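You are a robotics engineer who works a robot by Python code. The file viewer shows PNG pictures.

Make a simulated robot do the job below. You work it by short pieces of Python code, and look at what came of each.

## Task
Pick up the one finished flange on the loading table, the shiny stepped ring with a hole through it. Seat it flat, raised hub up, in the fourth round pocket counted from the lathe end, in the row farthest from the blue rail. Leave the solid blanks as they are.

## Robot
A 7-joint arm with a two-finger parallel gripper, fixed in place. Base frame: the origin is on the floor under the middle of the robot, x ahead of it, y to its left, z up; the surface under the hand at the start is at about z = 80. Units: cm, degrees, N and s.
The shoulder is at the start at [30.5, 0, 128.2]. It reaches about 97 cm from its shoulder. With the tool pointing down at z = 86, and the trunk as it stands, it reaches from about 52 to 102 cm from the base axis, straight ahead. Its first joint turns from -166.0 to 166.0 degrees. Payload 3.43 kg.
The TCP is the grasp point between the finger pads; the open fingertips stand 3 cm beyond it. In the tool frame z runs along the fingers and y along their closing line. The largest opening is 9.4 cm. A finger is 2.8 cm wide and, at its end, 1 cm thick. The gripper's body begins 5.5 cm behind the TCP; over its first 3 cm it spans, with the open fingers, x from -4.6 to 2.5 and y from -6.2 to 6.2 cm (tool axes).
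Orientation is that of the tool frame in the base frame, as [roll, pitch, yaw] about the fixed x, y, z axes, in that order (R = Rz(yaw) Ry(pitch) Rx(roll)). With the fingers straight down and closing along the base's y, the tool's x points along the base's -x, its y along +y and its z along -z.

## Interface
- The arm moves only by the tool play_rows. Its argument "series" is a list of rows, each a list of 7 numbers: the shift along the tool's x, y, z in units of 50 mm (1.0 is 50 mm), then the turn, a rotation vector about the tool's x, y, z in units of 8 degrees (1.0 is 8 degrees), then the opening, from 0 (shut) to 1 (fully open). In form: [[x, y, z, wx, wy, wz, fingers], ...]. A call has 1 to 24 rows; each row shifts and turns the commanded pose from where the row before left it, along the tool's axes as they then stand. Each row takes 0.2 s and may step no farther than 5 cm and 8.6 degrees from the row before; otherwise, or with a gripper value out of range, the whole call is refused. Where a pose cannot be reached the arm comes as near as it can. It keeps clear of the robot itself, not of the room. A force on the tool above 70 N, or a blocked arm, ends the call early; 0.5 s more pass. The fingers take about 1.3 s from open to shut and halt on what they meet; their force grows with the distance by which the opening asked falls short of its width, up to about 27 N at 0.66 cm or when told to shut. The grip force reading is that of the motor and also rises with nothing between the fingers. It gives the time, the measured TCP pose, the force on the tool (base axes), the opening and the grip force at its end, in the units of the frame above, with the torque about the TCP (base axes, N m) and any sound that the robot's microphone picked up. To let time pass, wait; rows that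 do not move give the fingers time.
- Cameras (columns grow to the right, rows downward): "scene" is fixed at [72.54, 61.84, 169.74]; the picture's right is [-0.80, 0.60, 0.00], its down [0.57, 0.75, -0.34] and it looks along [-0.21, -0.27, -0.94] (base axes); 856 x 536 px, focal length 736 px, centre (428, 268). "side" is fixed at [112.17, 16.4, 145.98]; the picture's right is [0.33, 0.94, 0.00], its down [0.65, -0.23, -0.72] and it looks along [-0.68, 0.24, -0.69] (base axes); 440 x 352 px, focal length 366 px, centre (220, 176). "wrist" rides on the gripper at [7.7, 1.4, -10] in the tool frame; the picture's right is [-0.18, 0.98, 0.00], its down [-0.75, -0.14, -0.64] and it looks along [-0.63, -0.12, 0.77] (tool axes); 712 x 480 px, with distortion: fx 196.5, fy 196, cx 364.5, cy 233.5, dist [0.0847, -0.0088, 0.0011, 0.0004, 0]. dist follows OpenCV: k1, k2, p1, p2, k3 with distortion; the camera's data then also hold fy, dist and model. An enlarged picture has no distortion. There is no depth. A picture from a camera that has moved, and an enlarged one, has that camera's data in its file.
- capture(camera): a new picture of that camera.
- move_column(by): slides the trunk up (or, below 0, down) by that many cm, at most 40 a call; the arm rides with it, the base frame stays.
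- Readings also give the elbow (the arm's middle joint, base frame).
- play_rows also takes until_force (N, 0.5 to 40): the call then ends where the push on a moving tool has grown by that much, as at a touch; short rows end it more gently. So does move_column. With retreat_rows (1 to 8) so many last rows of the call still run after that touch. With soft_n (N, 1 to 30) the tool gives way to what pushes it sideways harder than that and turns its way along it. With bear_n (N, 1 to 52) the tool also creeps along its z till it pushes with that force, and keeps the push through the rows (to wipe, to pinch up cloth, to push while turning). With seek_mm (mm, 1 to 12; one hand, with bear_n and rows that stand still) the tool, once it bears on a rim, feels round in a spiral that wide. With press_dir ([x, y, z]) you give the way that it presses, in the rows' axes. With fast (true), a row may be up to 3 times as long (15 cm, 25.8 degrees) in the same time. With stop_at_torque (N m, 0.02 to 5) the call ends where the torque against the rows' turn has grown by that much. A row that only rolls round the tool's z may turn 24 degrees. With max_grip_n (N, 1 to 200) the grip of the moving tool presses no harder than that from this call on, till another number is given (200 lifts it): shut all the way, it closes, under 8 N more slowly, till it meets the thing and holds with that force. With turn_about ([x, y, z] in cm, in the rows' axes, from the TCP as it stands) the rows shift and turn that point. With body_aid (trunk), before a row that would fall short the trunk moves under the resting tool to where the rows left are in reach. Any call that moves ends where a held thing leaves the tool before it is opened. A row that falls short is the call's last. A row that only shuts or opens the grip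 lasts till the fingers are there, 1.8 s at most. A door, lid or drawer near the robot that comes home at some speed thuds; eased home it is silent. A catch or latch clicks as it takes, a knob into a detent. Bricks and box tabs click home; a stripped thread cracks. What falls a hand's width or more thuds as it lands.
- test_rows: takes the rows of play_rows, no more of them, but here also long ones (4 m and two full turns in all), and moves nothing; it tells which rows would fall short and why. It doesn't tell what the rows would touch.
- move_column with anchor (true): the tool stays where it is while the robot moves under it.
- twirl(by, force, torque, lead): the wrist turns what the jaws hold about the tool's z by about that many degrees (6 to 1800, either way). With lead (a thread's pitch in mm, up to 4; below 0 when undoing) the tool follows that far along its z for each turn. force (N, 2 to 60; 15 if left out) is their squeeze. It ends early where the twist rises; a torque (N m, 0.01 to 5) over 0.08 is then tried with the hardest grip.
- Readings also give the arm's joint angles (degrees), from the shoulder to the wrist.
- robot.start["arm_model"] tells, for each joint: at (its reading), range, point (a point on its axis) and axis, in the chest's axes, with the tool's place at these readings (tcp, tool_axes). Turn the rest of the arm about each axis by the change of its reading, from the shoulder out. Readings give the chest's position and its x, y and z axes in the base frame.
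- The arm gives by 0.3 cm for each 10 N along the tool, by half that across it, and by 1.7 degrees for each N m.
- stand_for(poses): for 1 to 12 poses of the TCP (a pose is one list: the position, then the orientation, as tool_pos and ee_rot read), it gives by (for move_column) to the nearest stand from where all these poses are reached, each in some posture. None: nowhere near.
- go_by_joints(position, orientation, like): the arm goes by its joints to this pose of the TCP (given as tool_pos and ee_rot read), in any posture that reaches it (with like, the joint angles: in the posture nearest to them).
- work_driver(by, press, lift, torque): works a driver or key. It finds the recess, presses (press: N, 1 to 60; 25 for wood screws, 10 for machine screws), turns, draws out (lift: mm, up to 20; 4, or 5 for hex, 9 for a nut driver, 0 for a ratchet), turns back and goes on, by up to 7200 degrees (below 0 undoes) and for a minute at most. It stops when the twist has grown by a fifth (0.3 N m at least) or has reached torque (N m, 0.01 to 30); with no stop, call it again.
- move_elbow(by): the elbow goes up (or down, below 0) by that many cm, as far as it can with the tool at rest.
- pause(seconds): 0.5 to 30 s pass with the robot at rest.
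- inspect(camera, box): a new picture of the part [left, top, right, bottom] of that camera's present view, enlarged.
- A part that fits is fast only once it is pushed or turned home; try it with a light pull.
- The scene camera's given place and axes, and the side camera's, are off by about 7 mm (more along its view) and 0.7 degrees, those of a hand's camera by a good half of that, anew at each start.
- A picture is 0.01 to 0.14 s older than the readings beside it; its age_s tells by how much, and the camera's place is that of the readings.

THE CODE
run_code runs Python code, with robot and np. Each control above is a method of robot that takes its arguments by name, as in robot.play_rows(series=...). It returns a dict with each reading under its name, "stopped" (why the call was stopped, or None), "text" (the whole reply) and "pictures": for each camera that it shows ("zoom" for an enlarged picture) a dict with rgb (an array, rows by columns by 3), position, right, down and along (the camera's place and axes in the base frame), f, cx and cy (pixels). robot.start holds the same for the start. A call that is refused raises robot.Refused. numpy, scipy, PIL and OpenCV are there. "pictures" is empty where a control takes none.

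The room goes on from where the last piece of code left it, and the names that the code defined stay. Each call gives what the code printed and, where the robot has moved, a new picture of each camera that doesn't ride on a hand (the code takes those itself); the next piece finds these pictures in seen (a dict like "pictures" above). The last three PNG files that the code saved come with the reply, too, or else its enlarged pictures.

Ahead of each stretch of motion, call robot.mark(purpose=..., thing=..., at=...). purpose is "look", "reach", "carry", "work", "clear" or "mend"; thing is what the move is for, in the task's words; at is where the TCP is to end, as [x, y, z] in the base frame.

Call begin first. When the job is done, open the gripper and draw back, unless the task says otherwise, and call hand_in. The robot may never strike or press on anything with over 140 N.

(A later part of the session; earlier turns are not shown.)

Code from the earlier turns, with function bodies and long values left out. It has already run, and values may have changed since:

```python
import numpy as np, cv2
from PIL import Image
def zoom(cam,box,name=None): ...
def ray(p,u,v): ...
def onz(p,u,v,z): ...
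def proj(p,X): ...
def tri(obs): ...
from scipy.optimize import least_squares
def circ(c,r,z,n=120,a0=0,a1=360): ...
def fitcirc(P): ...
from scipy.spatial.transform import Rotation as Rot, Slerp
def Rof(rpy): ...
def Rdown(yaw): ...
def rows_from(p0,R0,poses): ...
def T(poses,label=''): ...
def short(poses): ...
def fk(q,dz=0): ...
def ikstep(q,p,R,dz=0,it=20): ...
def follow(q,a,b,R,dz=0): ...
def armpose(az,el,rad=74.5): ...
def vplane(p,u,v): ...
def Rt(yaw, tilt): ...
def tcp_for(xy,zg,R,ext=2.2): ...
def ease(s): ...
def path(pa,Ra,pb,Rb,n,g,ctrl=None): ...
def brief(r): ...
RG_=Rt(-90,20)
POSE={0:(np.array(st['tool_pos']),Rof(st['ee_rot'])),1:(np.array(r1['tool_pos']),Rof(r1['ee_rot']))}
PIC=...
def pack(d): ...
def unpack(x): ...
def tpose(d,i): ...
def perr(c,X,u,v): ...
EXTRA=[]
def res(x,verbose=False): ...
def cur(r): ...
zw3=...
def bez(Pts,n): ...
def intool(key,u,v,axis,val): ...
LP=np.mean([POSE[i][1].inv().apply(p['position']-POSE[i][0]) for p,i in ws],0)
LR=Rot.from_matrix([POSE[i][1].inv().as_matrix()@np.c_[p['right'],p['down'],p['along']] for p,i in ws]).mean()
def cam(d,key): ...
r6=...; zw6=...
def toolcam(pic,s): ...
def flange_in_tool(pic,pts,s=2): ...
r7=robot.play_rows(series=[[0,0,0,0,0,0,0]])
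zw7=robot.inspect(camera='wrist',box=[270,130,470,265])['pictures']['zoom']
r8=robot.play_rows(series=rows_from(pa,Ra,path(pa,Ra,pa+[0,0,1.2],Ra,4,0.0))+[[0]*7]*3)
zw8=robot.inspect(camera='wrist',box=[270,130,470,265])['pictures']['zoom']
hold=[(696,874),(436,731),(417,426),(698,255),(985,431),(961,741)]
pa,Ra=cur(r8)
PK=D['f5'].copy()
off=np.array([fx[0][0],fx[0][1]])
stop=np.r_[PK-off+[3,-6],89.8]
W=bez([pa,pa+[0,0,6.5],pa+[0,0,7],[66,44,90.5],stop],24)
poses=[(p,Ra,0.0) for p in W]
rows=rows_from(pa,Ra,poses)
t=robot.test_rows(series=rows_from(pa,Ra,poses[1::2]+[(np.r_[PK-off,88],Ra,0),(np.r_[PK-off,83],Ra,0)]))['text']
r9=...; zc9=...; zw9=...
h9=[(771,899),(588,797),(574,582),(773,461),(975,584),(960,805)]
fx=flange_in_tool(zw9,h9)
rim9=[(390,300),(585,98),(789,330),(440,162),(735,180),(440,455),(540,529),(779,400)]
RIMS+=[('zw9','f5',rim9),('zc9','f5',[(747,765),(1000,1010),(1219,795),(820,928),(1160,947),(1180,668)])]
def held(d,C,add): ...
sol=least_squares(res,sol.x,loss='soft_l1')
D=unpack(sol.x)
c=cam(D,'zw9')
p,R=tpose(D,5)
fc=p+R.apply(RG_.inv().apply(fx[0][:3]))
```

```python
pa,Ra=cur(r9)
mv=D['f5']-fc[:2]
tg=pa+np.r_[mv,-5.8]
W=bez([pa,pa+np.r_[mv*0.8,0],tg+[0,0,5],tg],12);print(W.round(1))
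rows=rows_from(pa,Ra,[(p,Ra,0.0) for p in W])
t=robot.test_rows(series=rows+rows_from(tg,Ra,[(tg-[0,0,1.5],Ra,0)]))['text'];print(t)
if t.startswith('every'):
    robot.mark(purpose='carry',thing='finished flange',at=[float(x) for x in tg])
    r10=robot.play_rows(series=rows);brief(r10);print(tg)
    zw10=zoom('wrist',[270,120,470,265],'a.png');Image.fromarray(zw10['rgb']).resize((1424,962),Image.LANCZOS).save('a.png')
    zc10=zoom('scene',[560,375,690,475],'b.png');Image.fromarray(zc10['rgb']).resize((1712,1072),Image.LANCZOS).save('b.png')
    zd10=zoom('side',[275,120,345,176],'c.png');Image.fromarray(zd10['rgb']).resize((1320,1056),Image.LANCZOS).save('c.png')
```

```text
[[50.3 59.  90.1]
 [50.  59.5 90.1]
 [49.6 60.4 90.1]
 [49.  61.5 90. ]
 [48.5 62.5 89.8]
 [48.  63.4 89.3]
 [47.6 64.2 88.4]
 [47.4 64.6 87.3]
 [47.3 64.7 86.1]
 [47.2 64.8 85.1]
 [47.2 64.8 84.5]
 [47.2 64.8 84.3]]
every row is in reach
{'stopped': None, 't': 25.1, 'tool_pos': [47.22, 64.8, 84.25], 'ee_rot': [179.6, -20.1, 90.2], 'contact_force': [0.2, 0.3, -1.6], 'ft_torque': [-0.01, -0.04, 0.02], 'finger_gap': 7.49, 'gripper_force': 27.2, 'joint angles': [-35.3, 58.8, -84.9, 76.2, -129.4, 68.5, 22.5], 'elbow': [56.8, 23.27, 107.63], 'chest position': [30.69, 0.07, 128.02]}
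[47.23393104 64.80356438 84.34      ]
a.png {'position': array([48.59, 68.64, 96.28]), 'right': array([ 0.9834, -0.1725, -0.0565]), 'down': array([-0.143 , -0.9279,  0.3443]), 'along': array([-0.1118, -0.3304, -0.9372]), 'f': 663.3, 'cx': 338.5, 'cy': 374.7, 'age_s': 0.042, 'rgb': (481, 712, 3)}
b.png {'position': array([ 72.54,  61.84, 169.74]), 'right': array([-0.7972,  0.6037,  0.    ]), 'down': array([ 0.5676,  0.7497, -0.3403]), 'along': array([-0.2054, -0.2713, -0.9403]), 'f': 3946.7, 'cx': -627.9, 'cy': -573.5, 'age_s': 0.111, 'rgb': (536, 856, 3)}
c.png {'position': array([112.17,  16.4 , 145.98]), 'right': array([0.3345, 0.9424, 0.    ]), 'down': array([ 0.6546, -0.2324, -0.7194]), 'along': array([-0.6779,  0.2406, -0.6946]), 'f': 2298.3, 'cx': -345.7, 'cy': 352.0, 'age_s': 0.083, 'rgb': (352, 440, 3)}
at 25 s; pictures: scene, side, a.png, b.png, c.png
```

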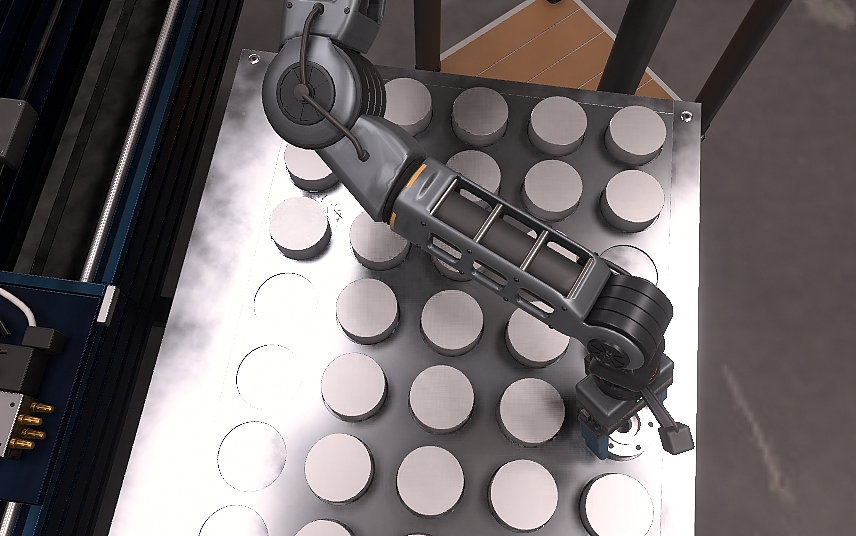

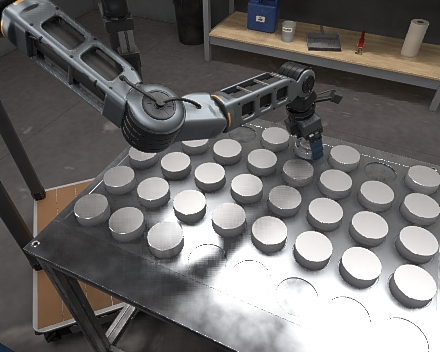

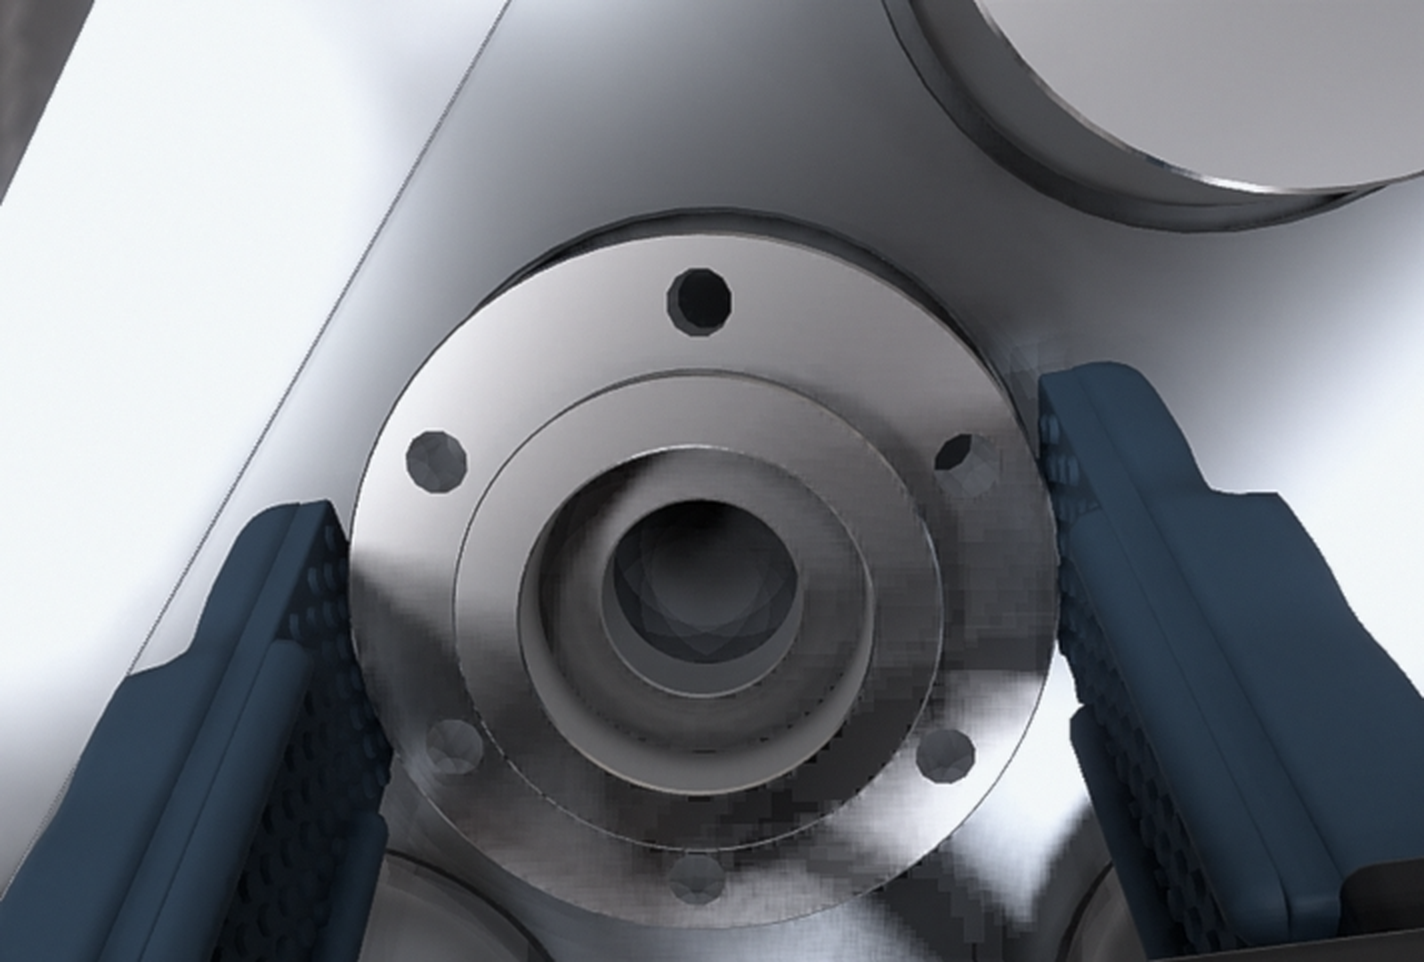

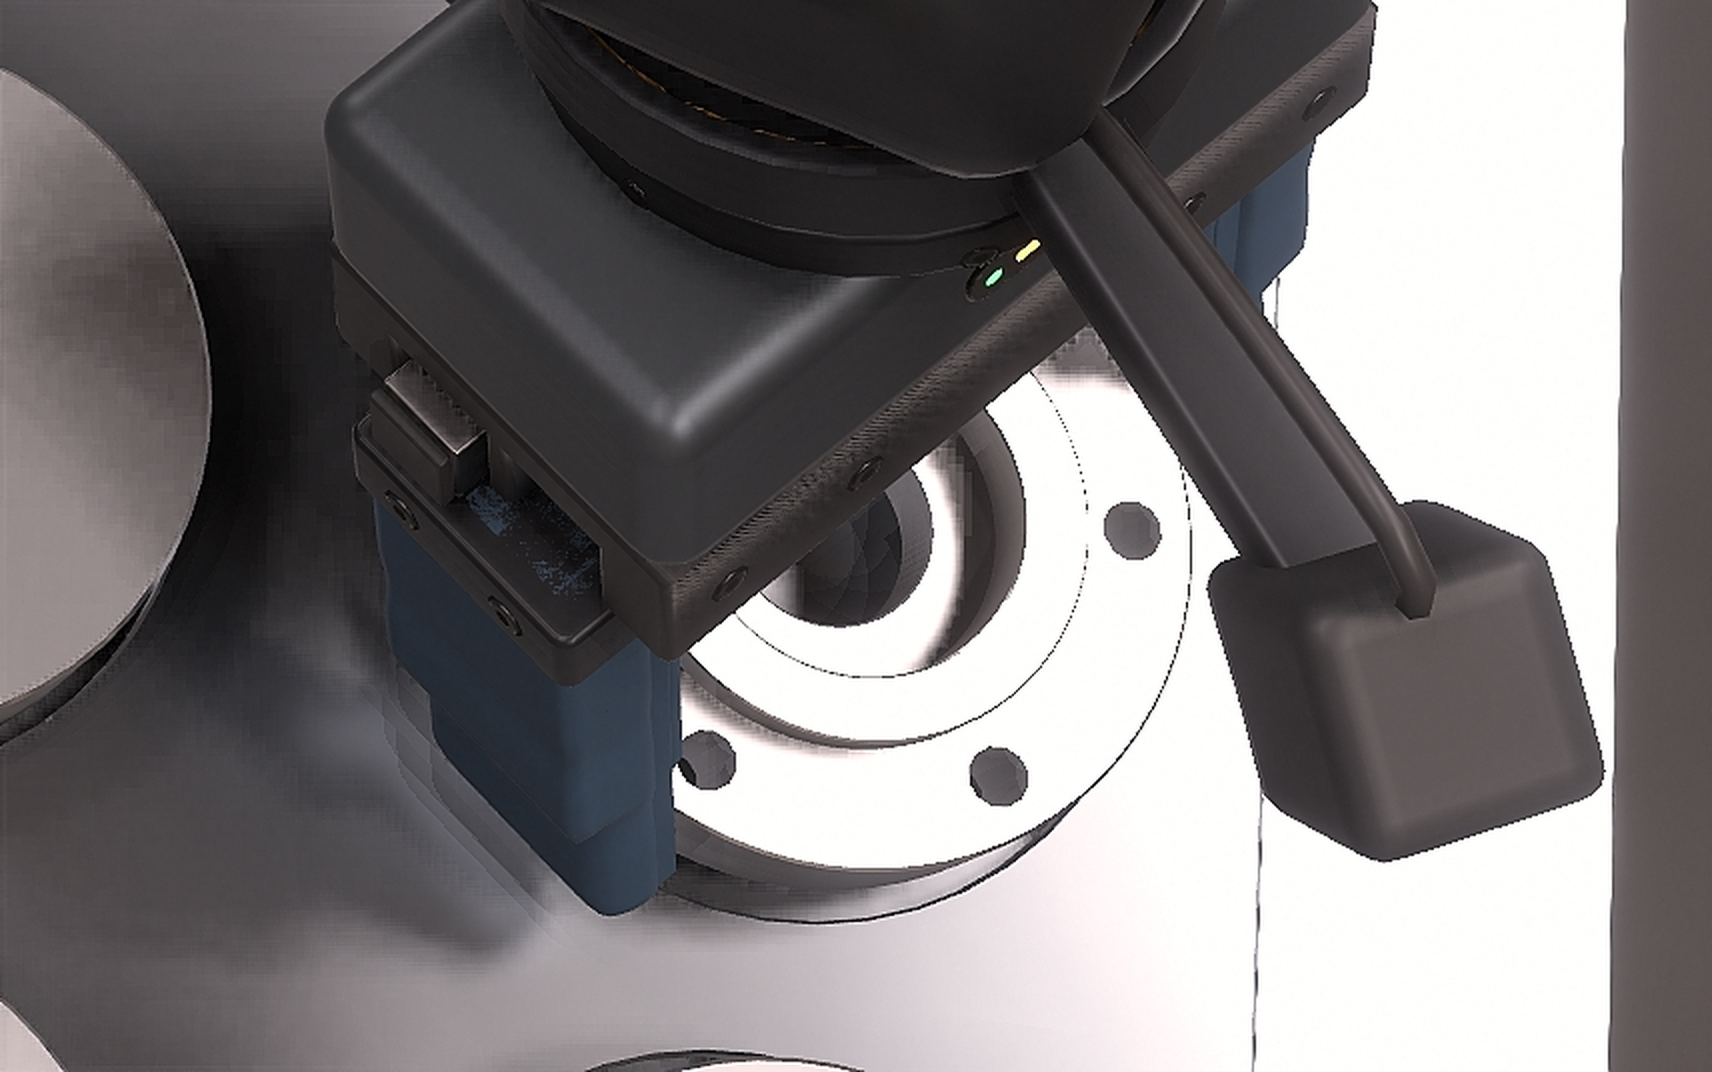

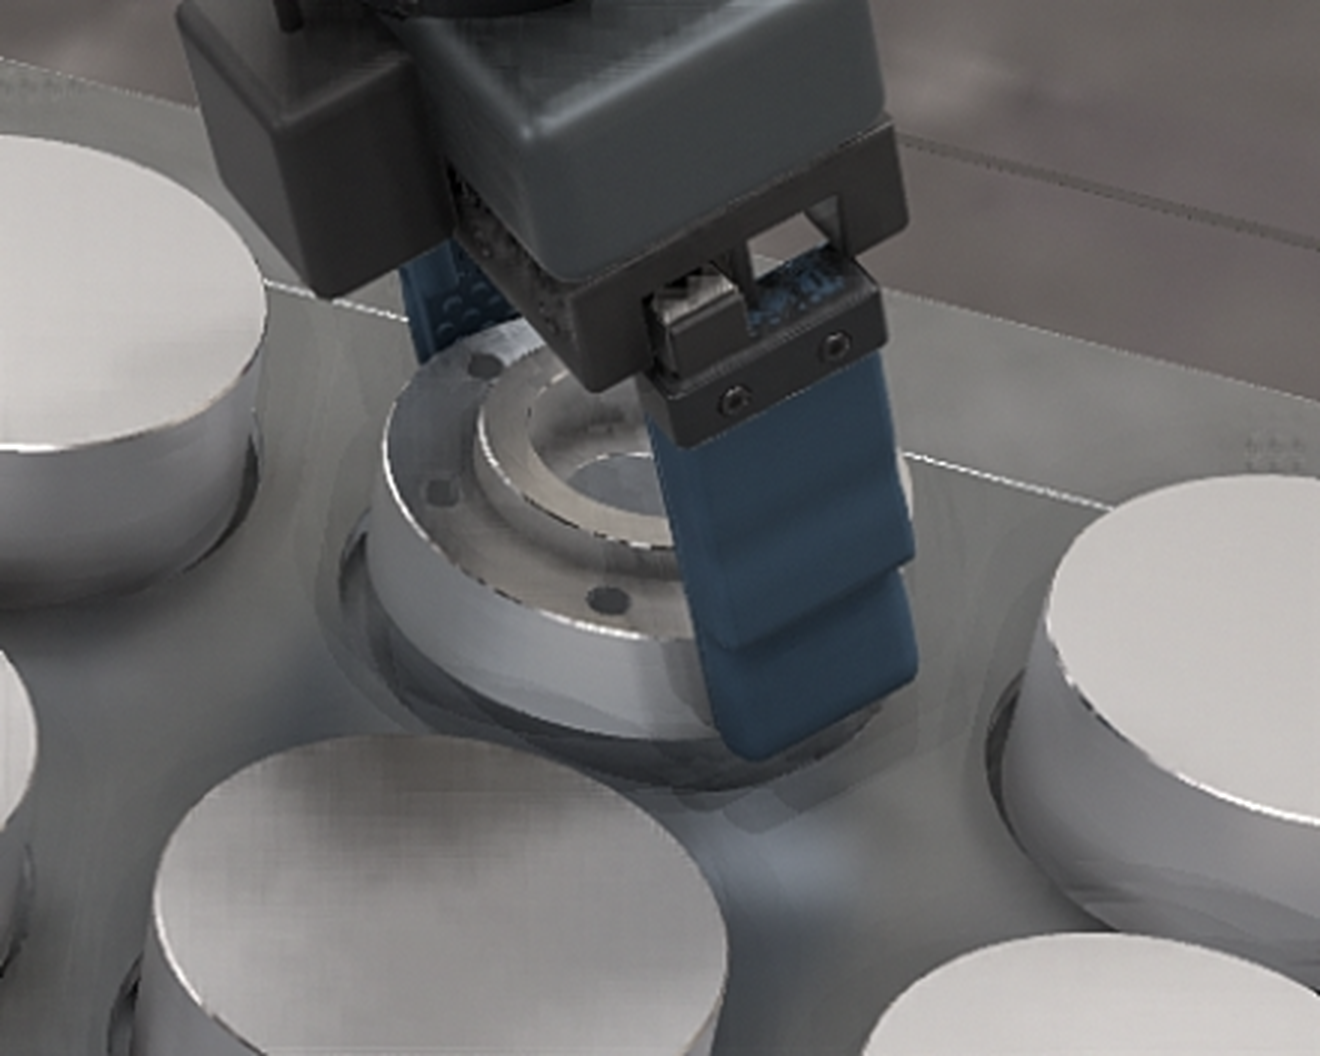

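```python
PIC.update({'zc10':(zc10,'scene',5,2),'zd10':(zd10,'side',5,3)})
cs,cd=cam(D,'zc10'),cam(D,'zd10')
def fitflange(obs,x0):
    def r(x):
        out=[]
        for c,j,u,v in obs:
            a=np.radians(x[3]-60*j);out.append(perr(c,x[:3]+[3.12*np.cos(a),3.12*np.sin(a),0],u,v))
        return np.concatenate(out)
    so=least_squares(r,x0);return so.x,np.abs(so.fun).max()
x,e=fitflange([(cs,2,1132,531),(cs,3,998,776),(cs,4,707,760),(cd,1,484,366),(cd,0,441,492),(cd,5,607,600)],[47.3,65.3,82.6,-100])
print(x.round(2),e,'offset',(x[:2]-D['f5']).round(2),'bottom above plate',x[2]-D['zt'][0])
corr=D['f5']-x[:2]
if np.linalg.norm(corr)<0.35 and e<0.1:
    pa,Ra=cur(r10);h=x[2]-D['zt'][0]
    Wd=[pa+np.r_[corr*min(1,(i+1)/2),-0.125*(i+1)] for i in range(int((h+0.65)/0.125)+1)]
    robot.mark(purpose='carry',thing='finished flange',at=[float(v) for v in pa+np.r_[corr,-h-0.35]])
    r11=robot.play_rows(series=rows_from(pa,Ra,[(p,Ra,0.0) for p in Wd]),until_force=4);print(r11['text'])
    zw11=zoom('wrist',[270,120,470,265],'a.png');Image.fromarray(zw11['rgb']).resize((1424,962),Image.LANCZOS).save('a.png')
    zc11=zoom('scene',[560,375,690,475],'b.png');Image.fromarray(zc11['rgb']).resize((1712,1072),Image.LANCZOS).save('b.png')
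    zd11=zoom('side',[275,120,345,176],'c.png');Image.fromarray(zd11['rgb']).resize((1320,1056),Image.LANCZOS).save('c.png')
```

```text
[  47.23   65.35   82.58 -100.43] 0.03969352307448911 offset [-0.05  0.  ] bottom above plate 0.6648214716250749
t: 27.7
tool_pos: [47.2, 64.95, 83.3]
ee_rot: [179.6, -20.0, 90.3]
contact_force: [0.5, 0.2, -1.0]
ft_torque: [0.03, -0.02, 0.01]
finger_gap: 7.49
gripper_force: 27.1
joint angles: [-35.8, 58.3, -85.2, 74.9, -129.6, 67.5, 22.1]
elbow: [55.96, 23.27, 107.25]
joints allow a turn about the tool's z of: [170.0, -80.0]
trunk travel left (down, up): [-39.7, 9.3]
chest position: [30.69, 0.07, 128.01]
chest axes: [[1.0, 0.0, -0.0014], [0.0, 1.0, -0.0012], [0.0014, 0.0012, 1.0]]
stopped in row 11: the force on the tool changed by as much as was asked; the commanded pose now lies on the row's line, as far along as the tool got
a.png {'position': array([48.57, 68.6 , 95.24]), 'right': array([ 0.9835, -0.1713, -0.058 ]), 'down': array([-0.1413, -0.9279,  0.3451]), 'along': array([-0.1129, -0.3311, -0.9368]), 'f': 663.3, 'cx': 338.5, 'cy': 374.7, 'age_s': 0.03, 'rgb': (481, 712, 3)}
b.png {'position': array([ 72.54,  61.84, 169.74]), 'right': array([-0.7972,  0.6037,  0.    ]), 'down': array([ 0.5676,  0.7497, -0.3403]), 'along': array([-0.2054, -0.2713, -0.9403]), 'f': 3946.7, 'cx': -627.9, 'cy': -573.5, 'age_s': 0.065, 'rgb': (536, 856, 3)}
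c.png {'position': array([112.17,  16.4 , 145.98]), 'right': array([0.3345, 0.9424, 0.    ]), 'down': array([ 0.6546, -0.2324, -0.7194]), 'along': array([-0.6779,  0.2406, -0.6946]), 'f': 2298.3, 'cx': -345.7, 'cy': 352.0, 'age_s': 0.104, 'rgb': (352, 440, 3)}
at 28 s; pictures: scene, side, a.png, b.png, c.png
```

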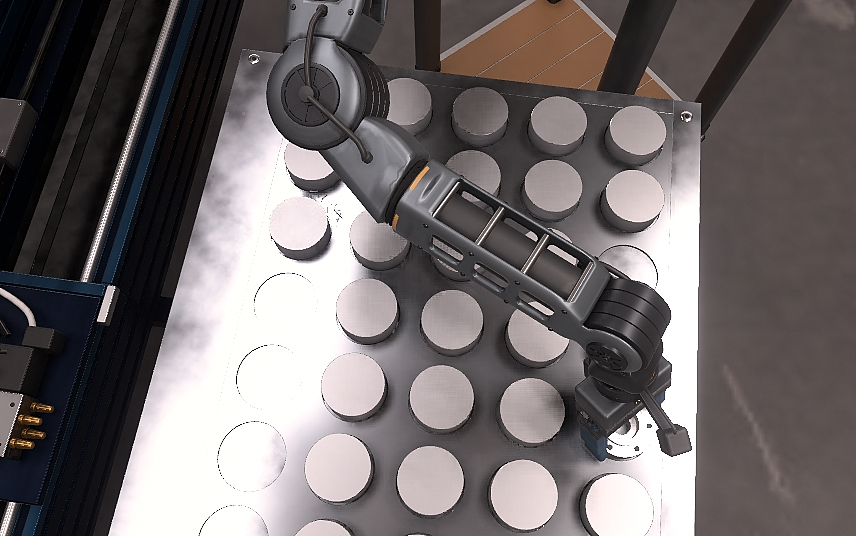

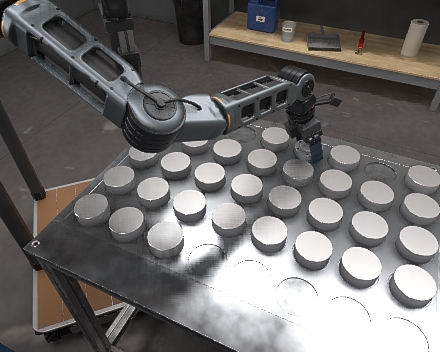

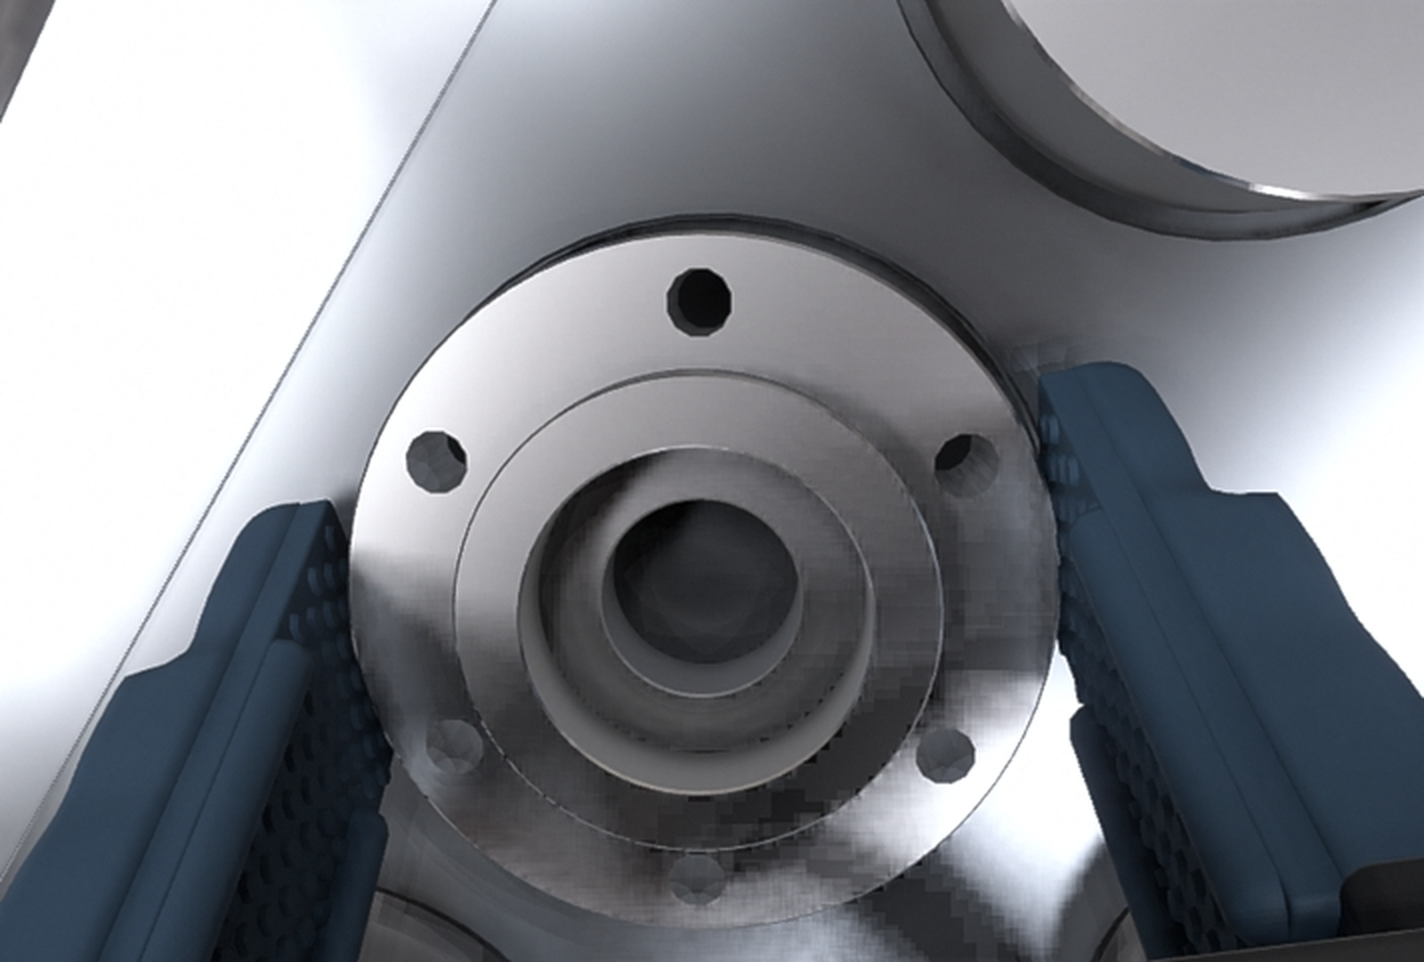

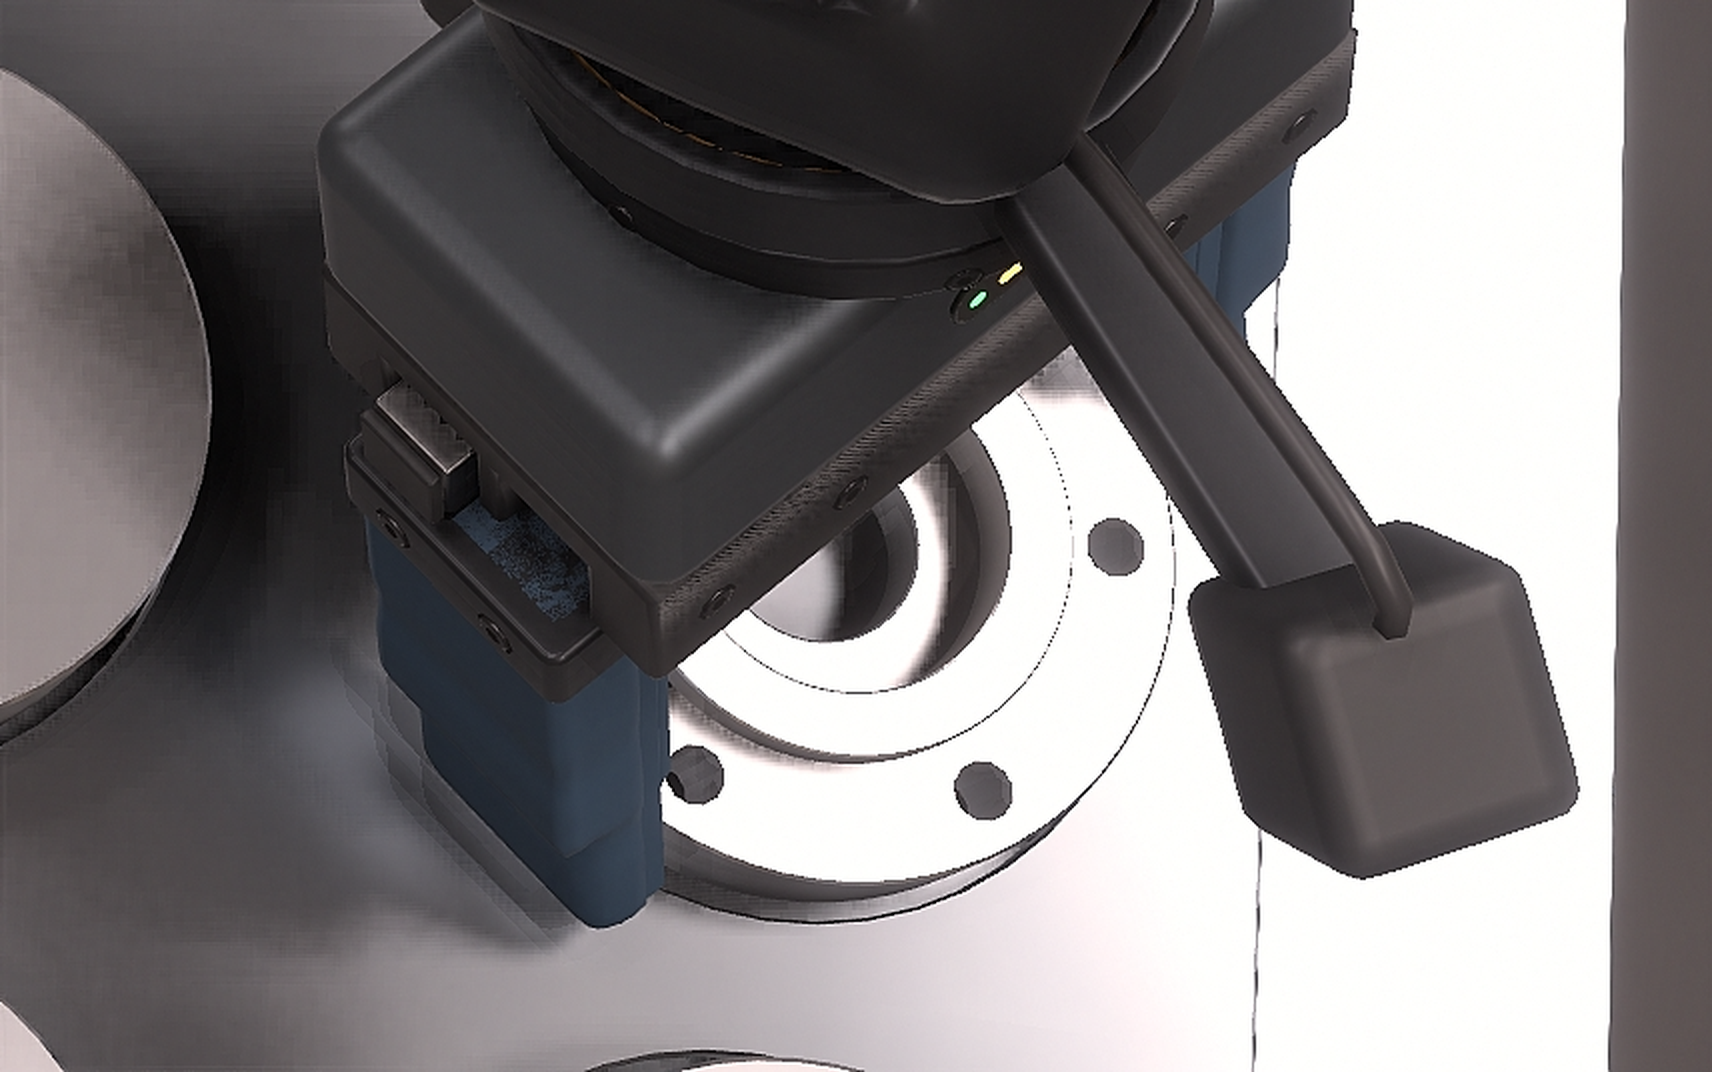

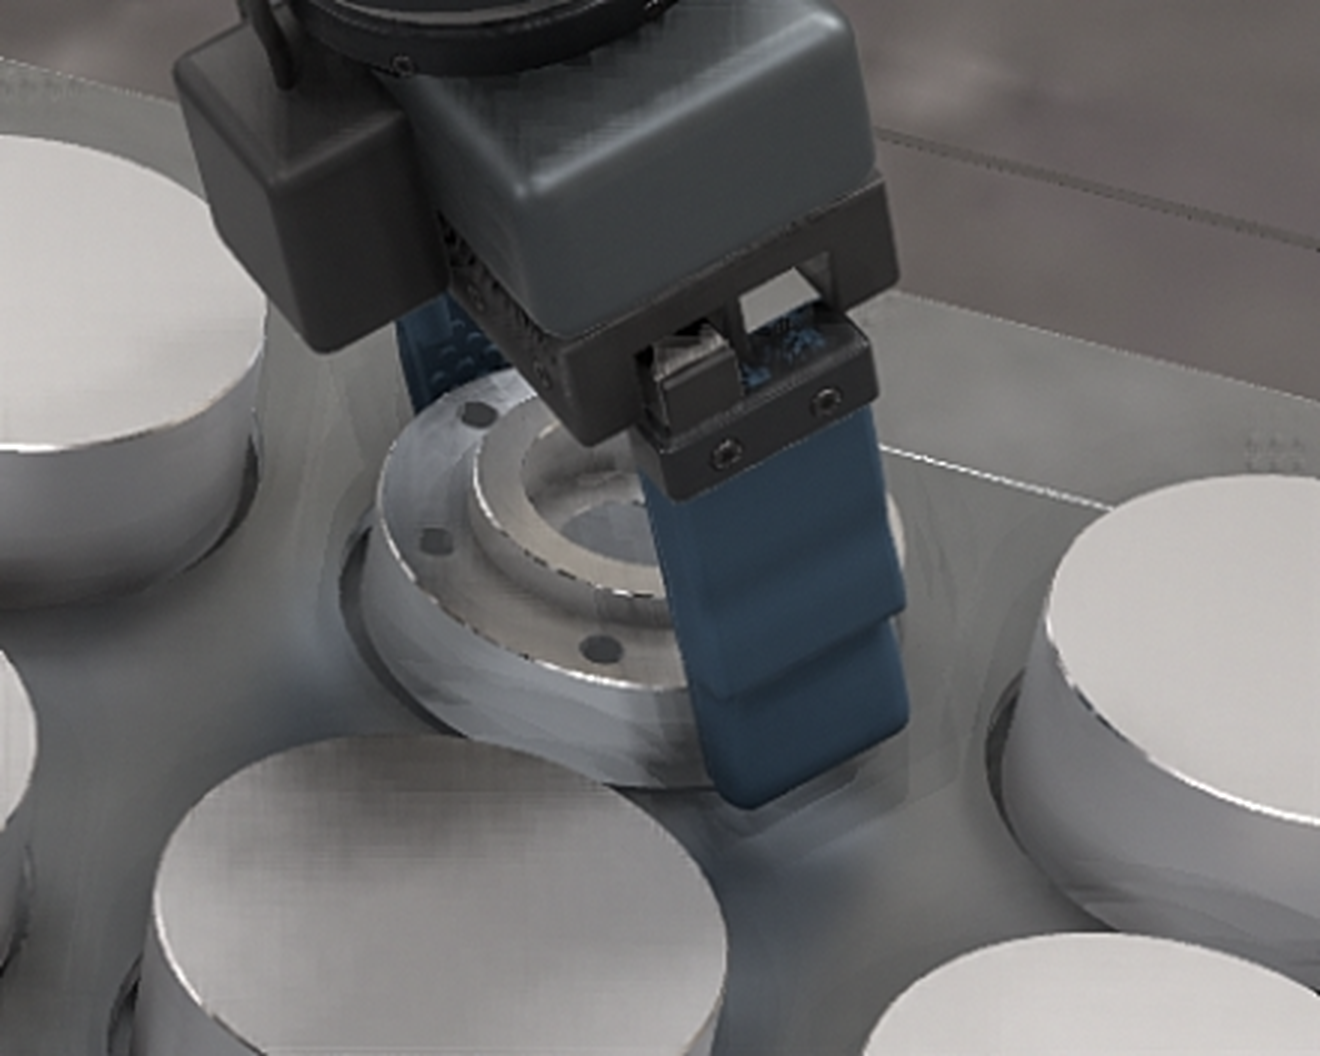

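```python
x,e=fitflange([(cs,2,1116,547),(cs,3,983,790),(cs,4,695,775),(cd,1,479,414),(cd,0,436,541),(cd,5,601,649)],[47.3,65.3,81.6,-100])
print(x.round(2),e,'offset',(x[:2]-D['f5']).round(2),'bottom above plate',x[2]-D['zt'][0])
pa,Ra=cur(r11)
end=pa+[2,-9,14]
W=bez([pa,pa+[0,-0.5,7],pa+[0.5,-3,11],end],12)
rows=rows_from(pa,Ra,[(p,Ra,1.0) for p in W])
t=robot.test_rows(series=rows)['text'];print(t)
if np.linalg.norm(x[:2]-D['f5'])<0.25 and x[2]-D['zt'][0]<-0.15 and t.startswith('every'):
    robot.mark(purpose='clear',thing='finished flange',at=[float(v) for v in end])
    r12=robot.play_rows(series=[[0,0,0,0,0,0,1.0]]);brief(r12)
    if r12['finger_gap']>8.8:
        r13=robot.play_rows(series=rows);print(r13['text'])
        zw13=zoom('wrist',[270,80,470,225],'a.png');Image.fromarray(zw13['rgb']).resize((1424,962),Image.LANCZOS).save('a.png')
        zc13=zoom('scene',[560,375,690,475],'b.png');Image.fromarray(zc13['rgb']).resize((1712,1072),Image.LANCZOS).save('b.png')
        zd13=zoom('side',[275,120,345,176],'c.png');Image.fromarray(zd13['rgb']).resize((1320,1056),Image.LANCZOS).save('c.png')
```

```text
[  47.2    65.43   81.63 -100.31] 0.0356089361059169 offset [-0.08  0.09] bottom above plate -0.28387430714457196
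every row is in reach
{'stopped': None, 't': 28.5, 'tool_pos': [47.23, 64.96, 83.31], 'ee_rot': [179.7, -19.9, 90.1], 'contact_force': [-0.4, -0.3, -0.1], 'ft_torque': [-0.01, 0.02, -0.01], 'finger_gap': 9.39, 'gripper_force': 0.0, 'joint angles': [-35.8, 58.4, -85.1, 74.8, -129.5, 67.5, 22.0], 'elbow': [55.96, 23.27, 107.25], 'chest position': [30.69, 0.06, 128.02]}
t: 31.4
tool_pos: [49.07, 55.91, 97.24]
ee_rot: [179.6, -19.9, 90.2]
contact_force: [0.2, -0.8, 0.5]
ft_torque: [-0.02, 0.0, 0.0]
finger_gap: 9.39
gripper_force: 0.0
joint angles: [-20.4, 64.7, -83.9, 103.3, -123.9, 83.8, 29.4]
elbow: [63.52, 16.44, 111.42]
joints allow a turn about the tool's z of: [180.0, -220.0]
trunk travel left (down, up): [-39.7, 9.3]
chest position: [30.69, 0.04, 128.02]
chest axes: [[1.0, 0.0, -0.0014], [0.0, 1.0, -0.001], [0.0014, 0.001, 1.0]]
a.png {'position': array([ 50.56,  59.61, 109.15]), 'right': array([ 0.9834, -0.1726, -0.0569]), 'down': array([-0.143 , -0.9279,  0.3442]), 'along': array([-0.1122, -0.3304, -0.9372]), 'f': 679.1, 'cx': 338.1, 'cy': 510.0, 'age_s': 0.037, 'rgb': (481, 712, 3)}
b.png {'position': array([ 72.54,  61.84, 169.74]), 'right': array([-0.7972,  0.6037,  0.    ]), 'down': array([ 0.5676,  0.7497, -0.3403]), 'along': array([-0.2054, -0.2713, -0.9403]), 'f': 3946.7, 'cx': -627.9, 'cy': -573.5, 'age_s': 0.073, 'rgb': (536, 856, 3)}
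c.png {'position': array([112.17,  16.4 , 145.98]), 'right': array([0.3345, 0.9424, 0.    ]), 'down': array([ 0.6546, -0.2324, -0.7194]), 'along': array([-0.6779,  0.2406, -0.6946]), 'f': 2298.3, 'cx': -345.7, 'cy': 352.0, 'age_s': 0.112, 'rgb': (352, 440, 3)}
at 31 s; pictures: scene, side, a.png, b.png, c.png
```

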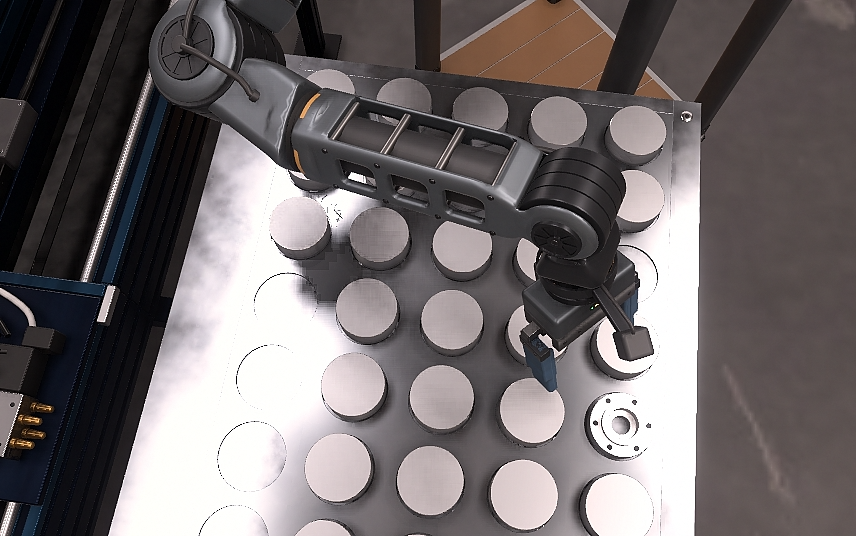

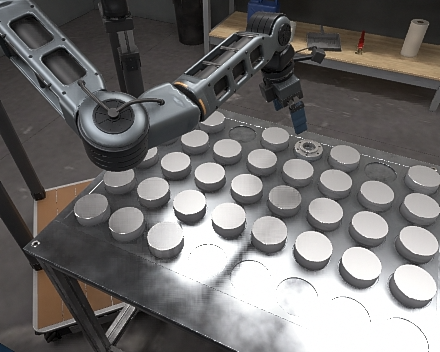

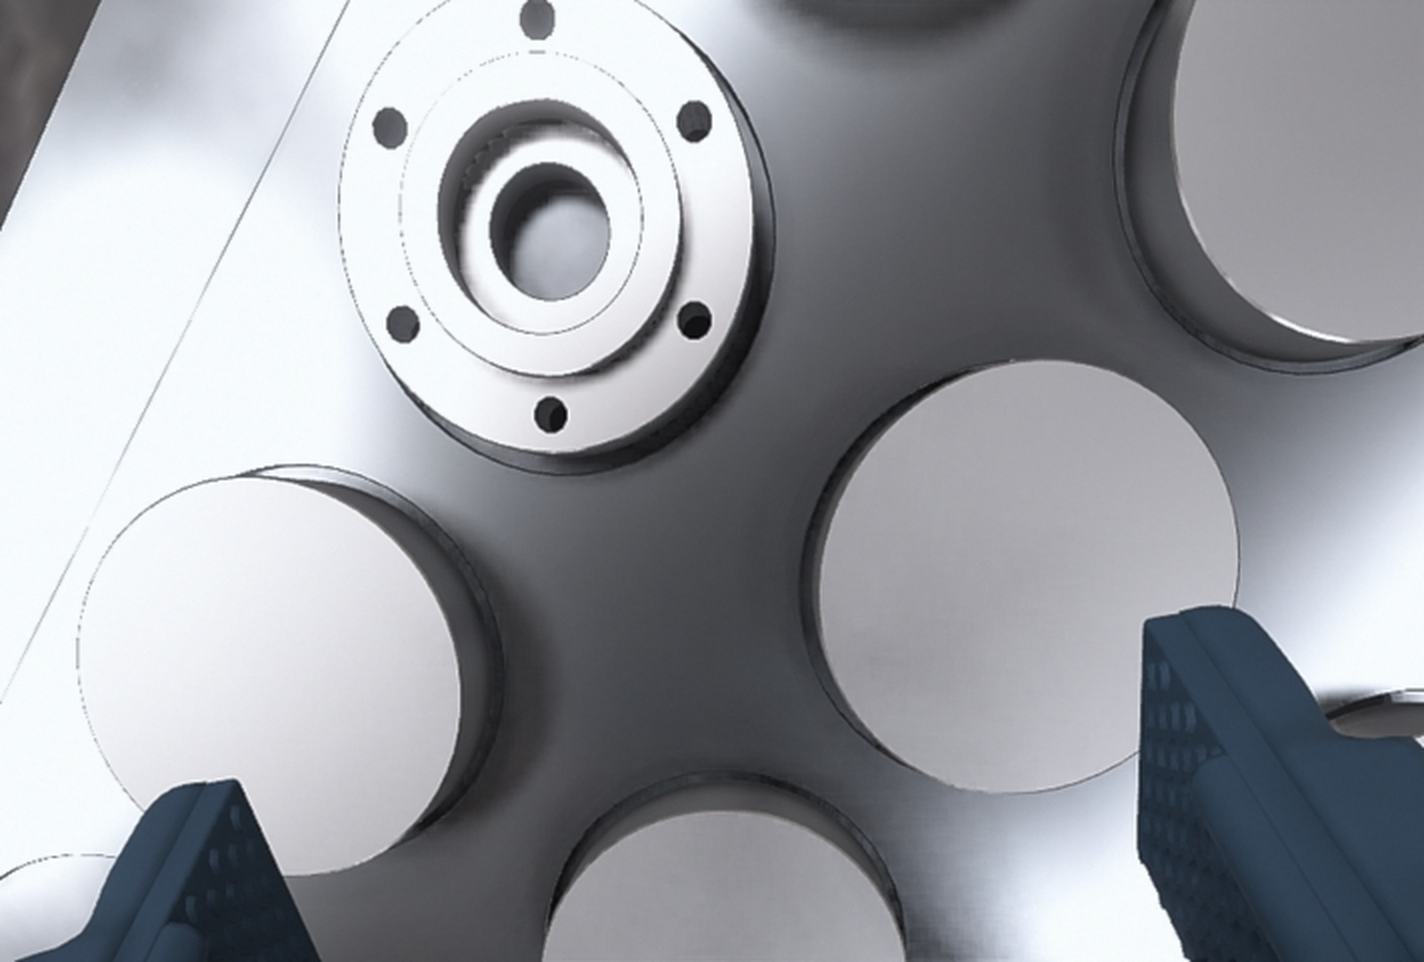

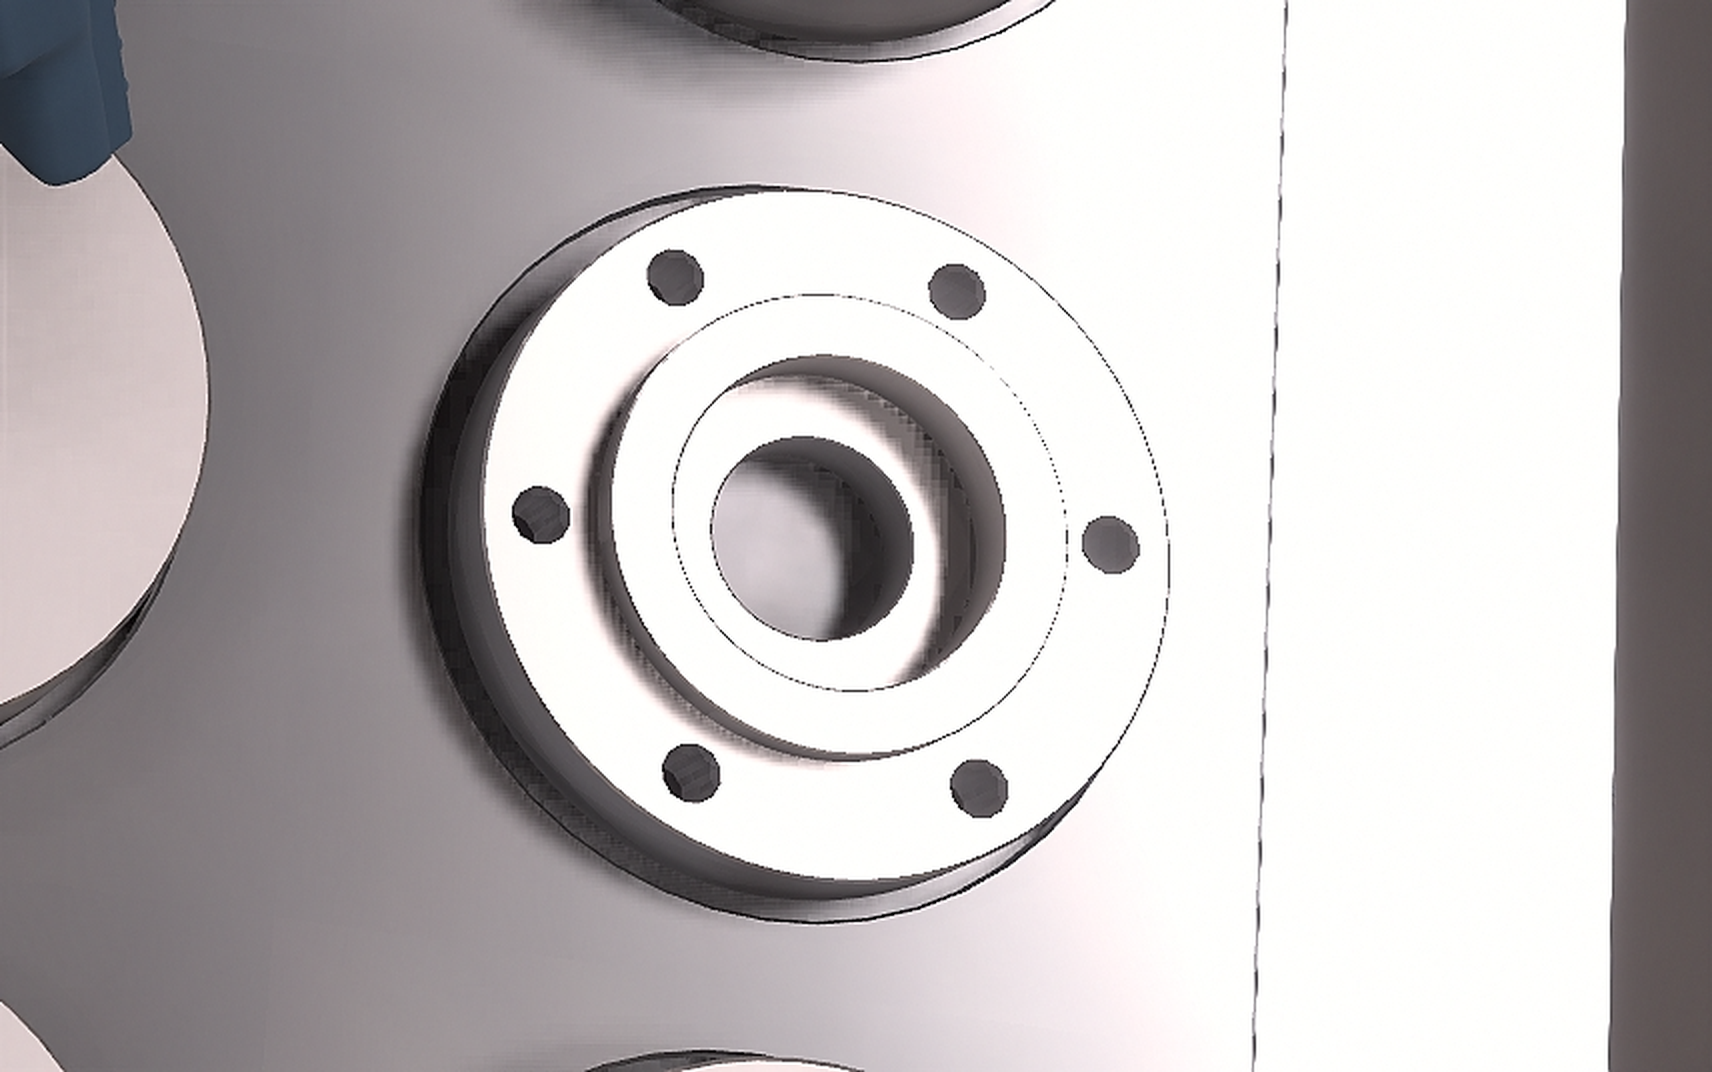

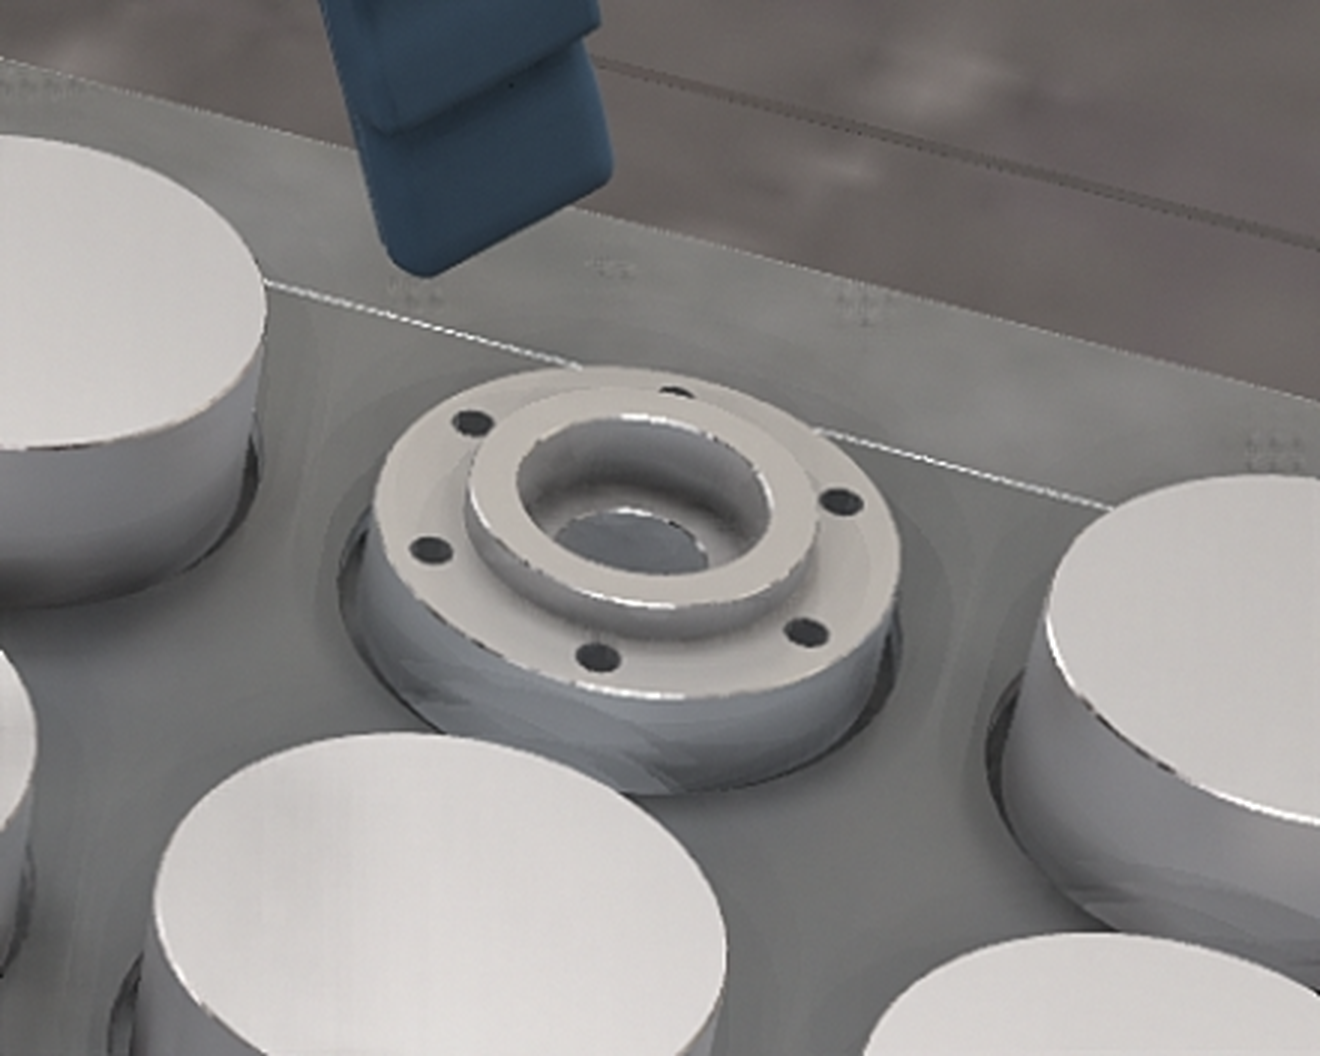

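```python
hc={0:(675,277),1:(957,292),2:(1111,545),3:(978,788),4:(691,773),5:(541,515)}
hd={0:(431,549),1:(473,422),3:(840,501),4:(806,632),5:(598,657)}
X=np.array([tri([(cs,*hc[j]),(cd,*hd[j])])[0] for j in hd]);print(X.round(2))
c=np.linalg.lstsq(np.c_[X[:,:2]-X[:,:2].mean(0),np.ones(len(X))],X[:,2],rcond=None)[0]
print('tilt deg',np.degrees(np.hypot(*c[:2])).round(2),'sunk',(D['zt'][0]-c[2]).round(2),'offset',(fitcirc(X)[0]-D['f5']).round(2))
```

```text
[[46.66 62.31 81.5 ]
 [44.27 64.31 81.49]
 [47.73 68.45 81.49]
 [50.12 66.46 81.48]
 [49.58 63.4  81.48]]
tilt deg 0.14 sunk 0.42 offset [-0.09  0.04]
at 31 s; pictures: none, as the robot has not moved
```

Request:
hand_in()

```text
Handed in.
```

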